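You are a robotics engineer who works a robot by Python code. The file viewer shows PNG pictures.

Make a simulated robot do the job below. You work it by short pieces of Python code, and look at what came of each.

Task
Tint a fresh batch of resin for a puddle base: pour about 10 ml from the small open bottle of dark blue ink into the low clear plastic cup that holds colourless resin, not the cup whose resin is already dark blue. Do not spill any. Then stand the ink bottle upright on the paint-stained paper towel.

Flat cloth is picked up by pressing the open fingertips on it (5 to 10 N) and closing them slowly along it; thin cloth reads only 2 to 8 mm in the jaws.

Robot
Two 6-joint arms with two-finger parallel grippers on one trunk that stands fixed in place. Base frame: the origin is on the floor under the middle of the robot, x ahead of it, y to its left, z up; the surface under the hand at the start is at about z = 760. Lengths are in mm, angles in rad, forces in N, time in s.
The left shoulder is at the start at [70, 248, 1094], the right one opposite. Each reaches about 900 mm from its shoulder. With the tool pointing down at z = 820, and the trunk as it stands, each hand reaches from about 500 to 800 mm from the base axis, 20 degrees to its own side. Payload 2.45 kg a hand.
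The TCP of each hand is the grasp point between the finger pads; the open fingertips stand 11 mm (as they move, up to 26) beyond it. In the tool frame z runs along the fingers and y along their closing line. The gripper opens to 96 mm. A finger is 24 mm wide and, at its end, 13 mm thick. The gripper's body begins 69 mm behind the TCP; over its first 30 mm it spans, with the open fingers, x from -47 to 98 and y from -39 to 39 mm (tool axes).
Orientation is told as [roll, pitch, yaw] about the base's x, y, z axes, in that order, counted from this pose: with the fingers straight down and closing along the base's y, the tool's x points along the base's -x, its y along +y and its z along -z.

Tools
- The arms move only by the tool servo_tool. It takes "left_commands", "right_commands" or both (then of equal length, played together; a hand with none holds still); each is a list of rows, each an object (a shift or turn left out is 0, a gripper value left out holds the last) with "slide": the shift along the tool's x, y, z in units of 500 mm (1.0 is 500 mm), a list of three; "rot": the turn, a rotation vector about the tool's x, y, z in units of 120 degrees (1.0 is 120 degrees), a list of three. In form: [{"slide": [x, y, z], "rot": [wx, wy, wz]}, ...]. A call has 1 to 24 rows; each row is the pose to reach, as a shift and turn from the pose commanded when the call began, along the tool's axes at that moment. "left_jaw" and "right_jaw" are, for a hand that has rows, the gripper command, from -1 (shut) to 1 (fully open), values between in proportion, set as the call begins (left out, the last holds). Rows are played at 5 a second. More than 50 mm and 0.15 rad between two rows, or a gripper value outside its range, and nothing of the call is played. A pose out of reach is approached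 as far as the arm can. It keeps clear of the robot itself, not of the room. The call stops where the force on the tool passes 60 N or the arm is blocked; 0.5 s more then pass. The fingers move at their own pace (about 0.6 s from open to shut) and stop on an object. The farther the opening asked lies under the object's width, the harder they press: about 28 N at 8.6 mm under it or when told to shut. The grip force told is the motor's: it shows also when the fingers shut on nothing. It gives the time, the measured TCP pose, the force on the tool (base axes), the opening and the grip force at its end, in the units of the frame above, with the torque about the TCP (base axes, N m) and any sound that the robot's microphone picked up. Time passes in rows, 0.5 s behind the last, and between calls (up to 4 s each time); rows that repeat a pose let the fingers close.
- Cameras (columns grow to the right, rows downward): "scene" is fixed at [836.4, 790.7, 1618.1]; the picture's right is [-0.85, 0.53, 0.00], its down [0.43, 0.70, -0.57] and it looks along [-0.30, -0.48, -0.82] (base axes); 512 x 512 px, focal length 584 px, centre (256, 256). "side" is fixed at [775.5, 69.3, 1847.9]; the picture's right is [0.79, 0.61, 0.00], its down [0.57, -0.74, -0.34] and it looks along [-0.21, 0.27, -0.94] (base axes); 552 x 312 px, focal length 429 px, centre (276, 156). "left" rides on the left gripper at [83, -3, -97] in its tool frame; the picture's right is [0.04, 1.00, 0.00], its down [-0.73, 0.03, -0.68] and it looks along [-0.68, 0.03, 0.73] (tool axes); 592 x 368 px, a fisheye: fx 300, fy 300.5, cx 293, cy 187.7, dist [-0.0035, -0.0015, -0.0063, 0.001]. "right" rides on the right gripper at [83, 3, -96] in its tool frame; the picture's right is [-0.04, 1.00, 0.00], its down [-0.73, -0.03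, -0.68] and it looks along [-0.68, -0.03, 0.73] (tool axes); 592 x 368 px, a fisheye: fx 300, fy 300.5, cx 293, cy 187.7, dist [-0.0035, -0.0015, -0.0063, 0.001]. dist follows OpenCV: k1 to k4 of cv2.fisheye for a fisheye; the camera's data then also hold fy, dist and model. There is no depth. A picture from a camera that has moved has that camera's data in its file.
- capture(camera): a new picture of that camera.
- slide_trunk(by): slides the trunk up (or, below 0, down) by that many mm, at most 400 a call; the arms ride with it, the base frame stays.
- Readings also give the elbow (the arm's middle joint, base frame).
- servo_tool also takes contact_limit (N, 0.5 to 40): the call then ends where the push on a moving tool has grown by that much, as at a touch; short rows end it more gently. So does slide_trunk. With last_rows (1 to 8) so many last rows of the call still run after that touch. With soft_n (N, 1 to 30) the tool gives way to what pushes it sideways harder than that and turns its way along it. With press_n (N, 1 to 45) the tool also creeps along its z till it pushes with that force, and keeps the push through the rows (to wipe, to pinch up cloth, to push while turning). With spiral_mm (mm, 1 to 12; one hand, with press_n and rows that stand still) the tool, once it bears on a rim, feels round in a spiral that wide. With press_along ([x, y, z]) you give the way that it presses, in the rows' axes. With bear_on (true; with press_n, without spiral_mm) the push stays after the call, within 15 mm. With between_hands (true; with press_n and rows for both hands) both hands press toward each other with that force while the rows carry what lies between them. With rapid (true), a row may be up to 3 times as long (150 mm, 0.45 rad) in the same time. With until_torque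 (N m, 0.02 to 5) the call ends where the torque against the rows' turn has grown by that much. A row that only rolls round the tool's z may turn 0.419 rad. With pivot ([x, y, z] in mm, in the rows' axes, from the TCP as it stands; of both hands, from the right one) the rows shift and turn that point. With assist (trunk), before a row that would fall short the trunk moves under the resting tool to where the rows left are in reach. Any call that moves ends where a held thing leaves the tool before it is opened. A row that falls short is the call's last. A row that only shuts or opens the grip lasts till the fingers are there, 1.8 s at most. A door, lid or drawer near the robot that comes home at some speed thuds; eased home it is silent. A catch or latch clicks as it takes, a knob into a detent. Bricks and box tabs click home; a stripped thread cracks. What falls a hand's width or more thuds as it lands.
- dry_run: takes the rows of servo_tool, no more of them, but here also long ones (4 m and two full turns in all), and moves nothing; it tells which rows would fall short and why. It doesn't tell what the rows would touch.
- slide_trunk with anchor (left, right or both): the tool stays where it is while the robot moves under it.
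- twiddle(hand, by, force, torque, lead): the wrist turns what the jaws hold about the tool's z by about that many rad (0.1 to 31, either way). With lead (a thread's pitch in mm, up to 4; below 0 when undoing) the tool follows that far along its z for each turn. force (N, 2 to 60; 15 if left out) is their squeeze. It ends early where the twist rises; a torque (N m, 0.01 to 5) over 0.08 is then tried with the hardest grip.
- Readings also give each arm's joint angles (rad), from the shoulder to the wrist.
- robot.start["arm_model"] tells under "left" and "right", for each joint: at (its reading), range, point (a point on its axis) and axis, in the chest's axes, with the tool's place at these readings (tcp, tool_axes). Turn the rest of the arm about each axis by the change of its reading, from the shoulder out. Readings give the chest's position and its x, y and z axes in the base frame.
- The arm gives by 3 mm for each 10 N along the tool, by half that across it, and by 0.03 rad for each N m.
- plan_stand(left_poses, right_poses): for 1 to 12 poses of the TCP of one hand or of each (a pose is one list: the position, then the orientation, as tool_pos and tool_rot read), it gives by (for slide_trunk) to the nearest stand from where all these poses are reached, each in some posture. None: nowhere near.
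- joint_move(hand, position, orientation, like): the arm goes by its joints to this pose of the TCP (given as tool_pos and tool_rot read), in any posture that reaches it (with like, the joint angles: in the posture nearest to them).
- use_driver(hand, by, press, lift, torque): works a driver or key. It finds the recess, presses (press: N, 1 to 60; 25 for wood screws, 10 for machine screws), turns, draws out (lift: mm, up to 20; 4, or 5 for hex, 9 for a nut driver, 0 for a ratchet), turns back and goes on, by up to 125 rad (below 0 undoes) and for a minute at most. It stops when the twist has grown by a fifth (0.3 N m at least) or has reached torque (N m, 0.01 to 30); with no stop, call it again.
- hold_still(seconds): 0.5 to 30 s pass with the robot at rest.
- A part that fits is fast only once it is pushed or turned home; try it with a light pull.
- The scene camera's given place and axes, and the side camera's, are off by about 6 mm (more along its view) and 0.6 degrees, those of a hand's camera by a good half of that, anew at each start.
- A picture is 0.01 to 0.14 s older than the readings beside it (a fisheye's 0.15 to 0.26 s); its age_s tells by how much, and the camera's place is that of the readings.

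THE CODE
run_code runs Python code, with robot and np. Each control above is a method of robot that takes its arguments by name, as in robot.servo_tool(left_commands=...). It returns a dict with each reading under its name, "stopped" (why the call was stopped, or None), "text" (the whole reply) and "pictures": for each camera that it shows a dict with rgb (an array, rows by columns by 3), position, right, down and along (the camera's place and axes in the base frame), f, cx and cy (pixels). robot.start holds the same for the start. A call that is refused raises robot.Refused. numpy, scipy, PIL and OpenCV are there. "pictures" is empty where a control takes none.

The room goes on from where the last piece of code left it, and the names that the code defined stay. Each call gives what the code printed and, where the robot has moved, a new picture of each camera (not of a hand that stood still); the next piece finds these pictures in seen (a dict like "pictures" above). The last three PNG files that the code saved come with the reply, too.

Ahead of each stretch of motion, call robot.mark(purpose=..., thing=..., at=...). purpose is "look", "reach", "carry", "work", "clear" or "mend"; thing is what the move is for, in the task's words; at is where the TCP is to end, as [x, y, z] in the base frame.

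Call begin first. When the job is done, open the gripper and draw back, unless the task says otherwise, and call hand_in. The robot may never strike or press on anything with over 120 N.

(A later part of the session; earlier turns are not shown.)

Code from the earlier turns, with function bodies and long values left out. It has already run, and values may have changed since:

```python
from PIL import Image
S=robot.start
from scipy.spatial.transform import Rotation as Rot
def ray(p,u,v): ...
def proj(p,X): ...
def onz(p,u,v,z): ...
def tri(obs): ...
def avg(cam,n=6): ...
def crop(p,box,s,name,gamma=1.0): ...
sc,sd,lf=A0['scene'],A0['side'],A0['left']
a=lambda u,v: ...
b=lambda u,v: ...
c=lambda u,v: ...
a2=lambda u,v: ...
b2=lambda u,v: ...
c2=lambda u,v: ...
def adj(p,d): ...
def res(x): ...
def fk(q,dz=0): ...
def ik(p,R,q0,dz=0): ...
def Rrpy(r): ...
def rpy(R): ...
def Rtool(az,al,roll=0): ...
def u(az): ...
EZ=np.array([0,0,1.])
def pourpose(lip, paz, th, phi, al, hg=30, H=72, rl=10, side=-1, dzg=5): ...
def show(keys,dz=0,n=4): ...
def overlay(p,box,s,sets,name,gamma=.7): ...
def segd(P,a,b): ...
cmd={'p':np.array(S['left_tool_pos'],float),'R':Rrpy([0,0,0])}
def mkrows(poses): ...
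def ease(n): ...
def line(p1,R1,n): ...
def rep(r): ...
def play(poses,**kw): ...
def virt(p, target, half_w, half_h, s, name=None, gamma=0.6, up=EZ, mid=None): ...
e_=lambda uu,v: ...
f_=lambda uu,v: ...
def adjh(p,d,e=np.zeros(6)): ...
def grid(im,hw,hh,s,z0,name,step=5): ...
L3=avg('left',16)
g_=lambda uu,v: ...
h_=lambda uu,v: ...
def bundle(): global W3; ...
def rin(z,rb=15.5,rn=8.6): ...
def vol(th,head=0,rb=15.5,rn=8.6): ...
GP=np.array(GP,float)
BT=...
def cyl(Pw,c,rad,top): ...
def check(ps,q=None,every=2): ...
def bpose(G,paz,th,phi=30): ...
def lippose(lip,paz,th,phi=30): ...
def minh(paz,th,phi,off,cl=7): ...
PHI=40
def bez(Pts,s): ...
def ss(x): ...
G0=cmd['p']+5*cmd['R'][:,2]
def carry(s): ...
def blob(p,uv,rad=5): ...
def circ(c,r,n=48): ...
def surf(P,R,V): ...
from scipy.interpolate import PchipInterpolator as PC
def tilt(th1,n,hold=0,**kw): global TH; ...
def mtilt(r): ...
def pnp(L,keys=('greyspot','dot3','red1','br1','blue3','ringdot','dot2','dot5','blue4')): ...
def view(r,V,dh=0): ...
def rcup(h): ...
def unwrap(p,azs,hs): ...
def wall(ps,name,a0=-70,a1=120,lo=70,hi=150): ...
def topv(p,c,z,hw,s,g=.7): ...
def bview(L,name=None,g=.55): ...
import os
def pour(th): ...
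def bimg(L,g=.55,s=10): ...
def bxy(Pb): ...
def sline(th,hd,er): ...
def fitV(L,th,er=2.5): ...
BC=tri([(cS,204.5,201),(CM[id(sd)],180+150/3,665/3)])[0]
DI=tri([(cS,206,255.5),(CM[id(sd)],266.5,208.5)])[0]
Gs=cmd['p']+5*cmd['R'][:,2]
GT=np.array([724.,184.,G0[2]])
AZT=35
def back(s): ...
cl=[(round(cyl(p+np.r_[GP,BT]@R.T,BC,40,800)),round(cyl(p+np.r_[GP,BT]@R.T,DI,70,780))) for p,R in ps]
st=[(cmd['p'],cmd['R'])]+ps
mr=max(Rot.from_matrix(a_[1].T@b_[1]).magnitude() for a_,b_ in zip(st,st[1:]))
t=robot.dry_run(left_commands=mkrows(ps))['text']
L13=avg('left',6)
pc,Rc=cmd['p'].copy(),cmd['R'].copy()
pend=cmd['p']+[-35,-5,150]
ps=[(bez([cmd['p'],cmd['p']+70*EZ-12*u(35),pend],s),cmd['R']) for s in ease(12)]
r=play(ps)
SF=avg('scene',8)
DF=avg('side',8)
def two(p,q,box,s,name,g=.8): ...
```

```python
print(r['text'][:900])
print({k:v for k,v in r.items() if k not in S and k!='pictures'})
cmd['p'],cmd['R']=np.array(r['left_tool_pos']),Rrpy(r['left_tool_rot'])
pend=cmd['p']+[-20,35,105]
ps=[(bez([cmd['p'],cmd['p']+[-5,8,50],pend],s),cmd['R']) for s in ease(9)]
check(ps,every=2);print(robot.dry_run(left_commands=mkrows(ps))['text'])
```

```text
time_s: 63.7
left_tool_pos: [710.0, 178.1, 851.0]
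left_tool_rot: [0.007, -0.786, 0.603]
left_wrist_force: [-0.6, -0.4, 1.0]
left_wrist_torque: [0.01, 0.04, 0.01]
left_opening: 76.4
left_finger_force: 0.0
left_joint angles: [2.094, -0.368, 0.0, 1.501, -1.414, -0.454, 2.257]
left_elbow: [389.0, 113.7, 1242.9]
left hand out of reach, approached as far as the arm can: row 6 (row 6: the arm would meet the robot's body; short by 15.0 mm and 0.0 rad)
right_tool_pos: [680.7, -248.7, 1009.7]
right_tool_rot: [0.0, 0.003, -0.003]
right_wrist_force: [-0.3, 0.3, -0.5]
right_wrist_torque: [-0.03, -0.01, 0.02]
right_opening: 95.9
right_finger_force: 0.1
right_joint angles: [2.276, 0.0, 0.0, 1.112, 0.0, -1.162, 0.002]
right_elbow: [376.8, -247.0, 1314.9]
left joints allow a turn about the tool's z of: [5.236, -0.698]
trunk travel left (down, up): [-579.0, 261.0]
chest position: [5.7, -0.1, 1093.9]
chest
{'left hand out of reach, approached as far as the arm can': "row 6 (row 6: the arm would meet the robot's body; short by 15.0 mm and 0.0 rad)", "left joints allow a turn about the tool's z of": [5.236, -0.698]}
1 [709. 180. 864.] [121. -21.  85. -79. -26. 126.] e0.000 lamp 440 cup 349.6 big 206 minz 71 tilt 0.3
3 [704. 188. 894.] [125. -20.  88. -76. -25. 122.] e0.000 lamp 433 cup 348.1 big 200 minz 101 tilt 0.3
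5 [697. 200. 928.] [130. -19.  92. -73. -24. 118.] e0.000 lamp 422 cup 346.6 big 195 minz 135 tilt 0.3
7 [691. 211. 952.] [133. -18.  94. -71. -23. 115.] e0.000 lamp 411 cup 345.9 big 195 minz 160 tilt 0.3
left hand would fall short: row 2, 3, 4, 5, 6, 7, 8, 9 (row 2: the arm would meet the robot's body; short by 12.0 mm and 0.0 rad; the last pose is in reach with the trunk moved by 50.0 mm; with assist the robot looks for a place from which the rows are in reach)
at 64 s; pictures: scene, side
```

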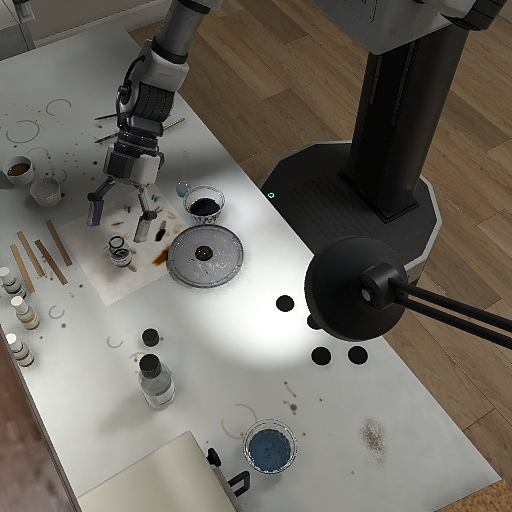

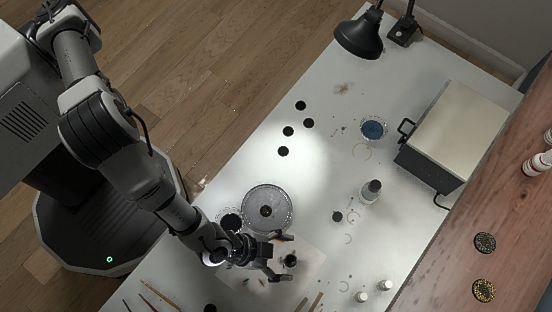

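```python
pend=np.array([690,235,965.]);ps=line(pend,Rtool(15,28),11)
check(ps,every=2);cl=[round(cyl(p+np.array([[x,y,z] for x in(-12,12) for y in(-52,-38,38,52) for z in(18,0,-25)])@R.T,[723,186],17,835)) for p,R in ps];print(cl)
t=robot.dry_run(left_commands=mkrows(ps))['text'];print(t)
if 'every row' in t and min(cl)>12:
    robot.mark(purpose='clear',thing='ink bottle on the paper towel',at=pend.tolist())
    r=play(ps)
```

```text
1 [708. 183. 861.] [121. -20.  86. -79. -24. 124.] e0.000 lamp 432 cup 346.7 big 203 minz 68 tilt 1.5
3 [704. 195. 885.] [125. -17.  89. -72. -19. 112.] e0.000 lamp 408 cup 339.8 big 193 minz 91 tilt 5.1
5 [699. 210. 916.] [130. -13.  91. -53. -15.  84.] e0.000 lamp 377 cup 334.0 big 182 minz 120 tilt 9.7
7 [694. 225. 944.] [134.  -8.  91. -29. -16.  52.] e0.000 lamp 348 cup 331.5 big 178 minz 148 tilt 13.9
9 [690. 234. 962.] [136.  -6.  90. -17. -19.  35.] e0.000 lamp 331 cup 331.2 big 177 minz 165 tilt 16.6
[20, 17, 19, 29, 43, 59, 73, 87, 98, 106, 109]
every row is in reach
t 66.3 stop None pos [689.7, 236.4, 965.5] cmd [690. 235. 965.] rot [-0.008, -0.492, 0.268] cmd [ 0.    -0.489  0.262] F [0.4, -0.1, 0.2] T [-0.02, -0.02, 0.0] open 76.4 0.0 q [137.  -5.   0.  92. -16. -19.  34.] chest [5.3, 0.4, 1093.9]
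at 66 s; pictures: scene, left, side
```

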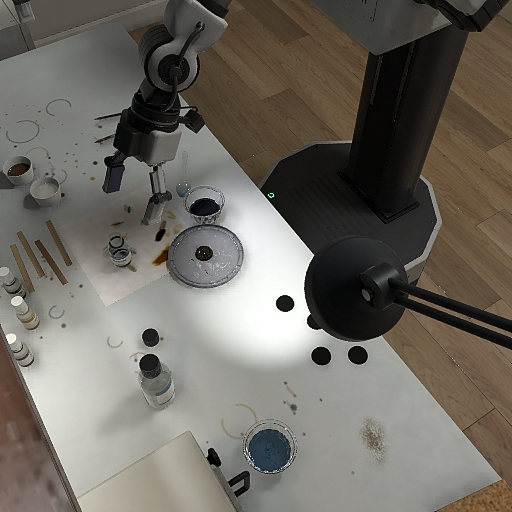

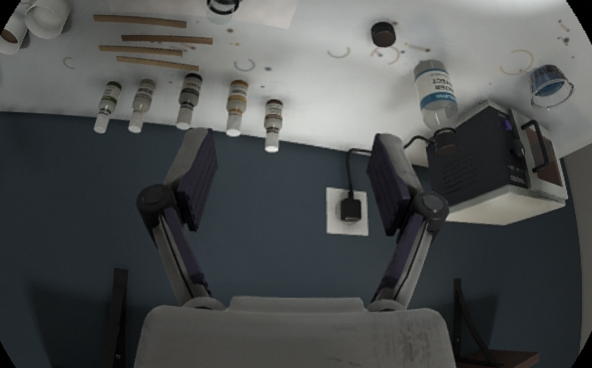

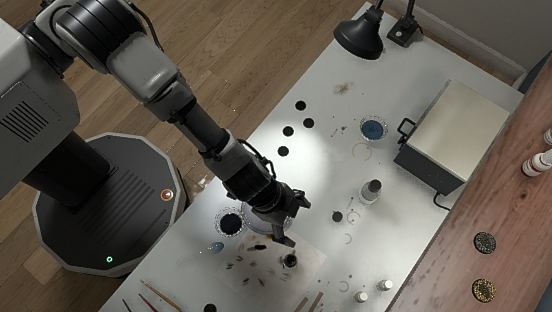

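Request:
hand_in()

```text
Handed in.
```

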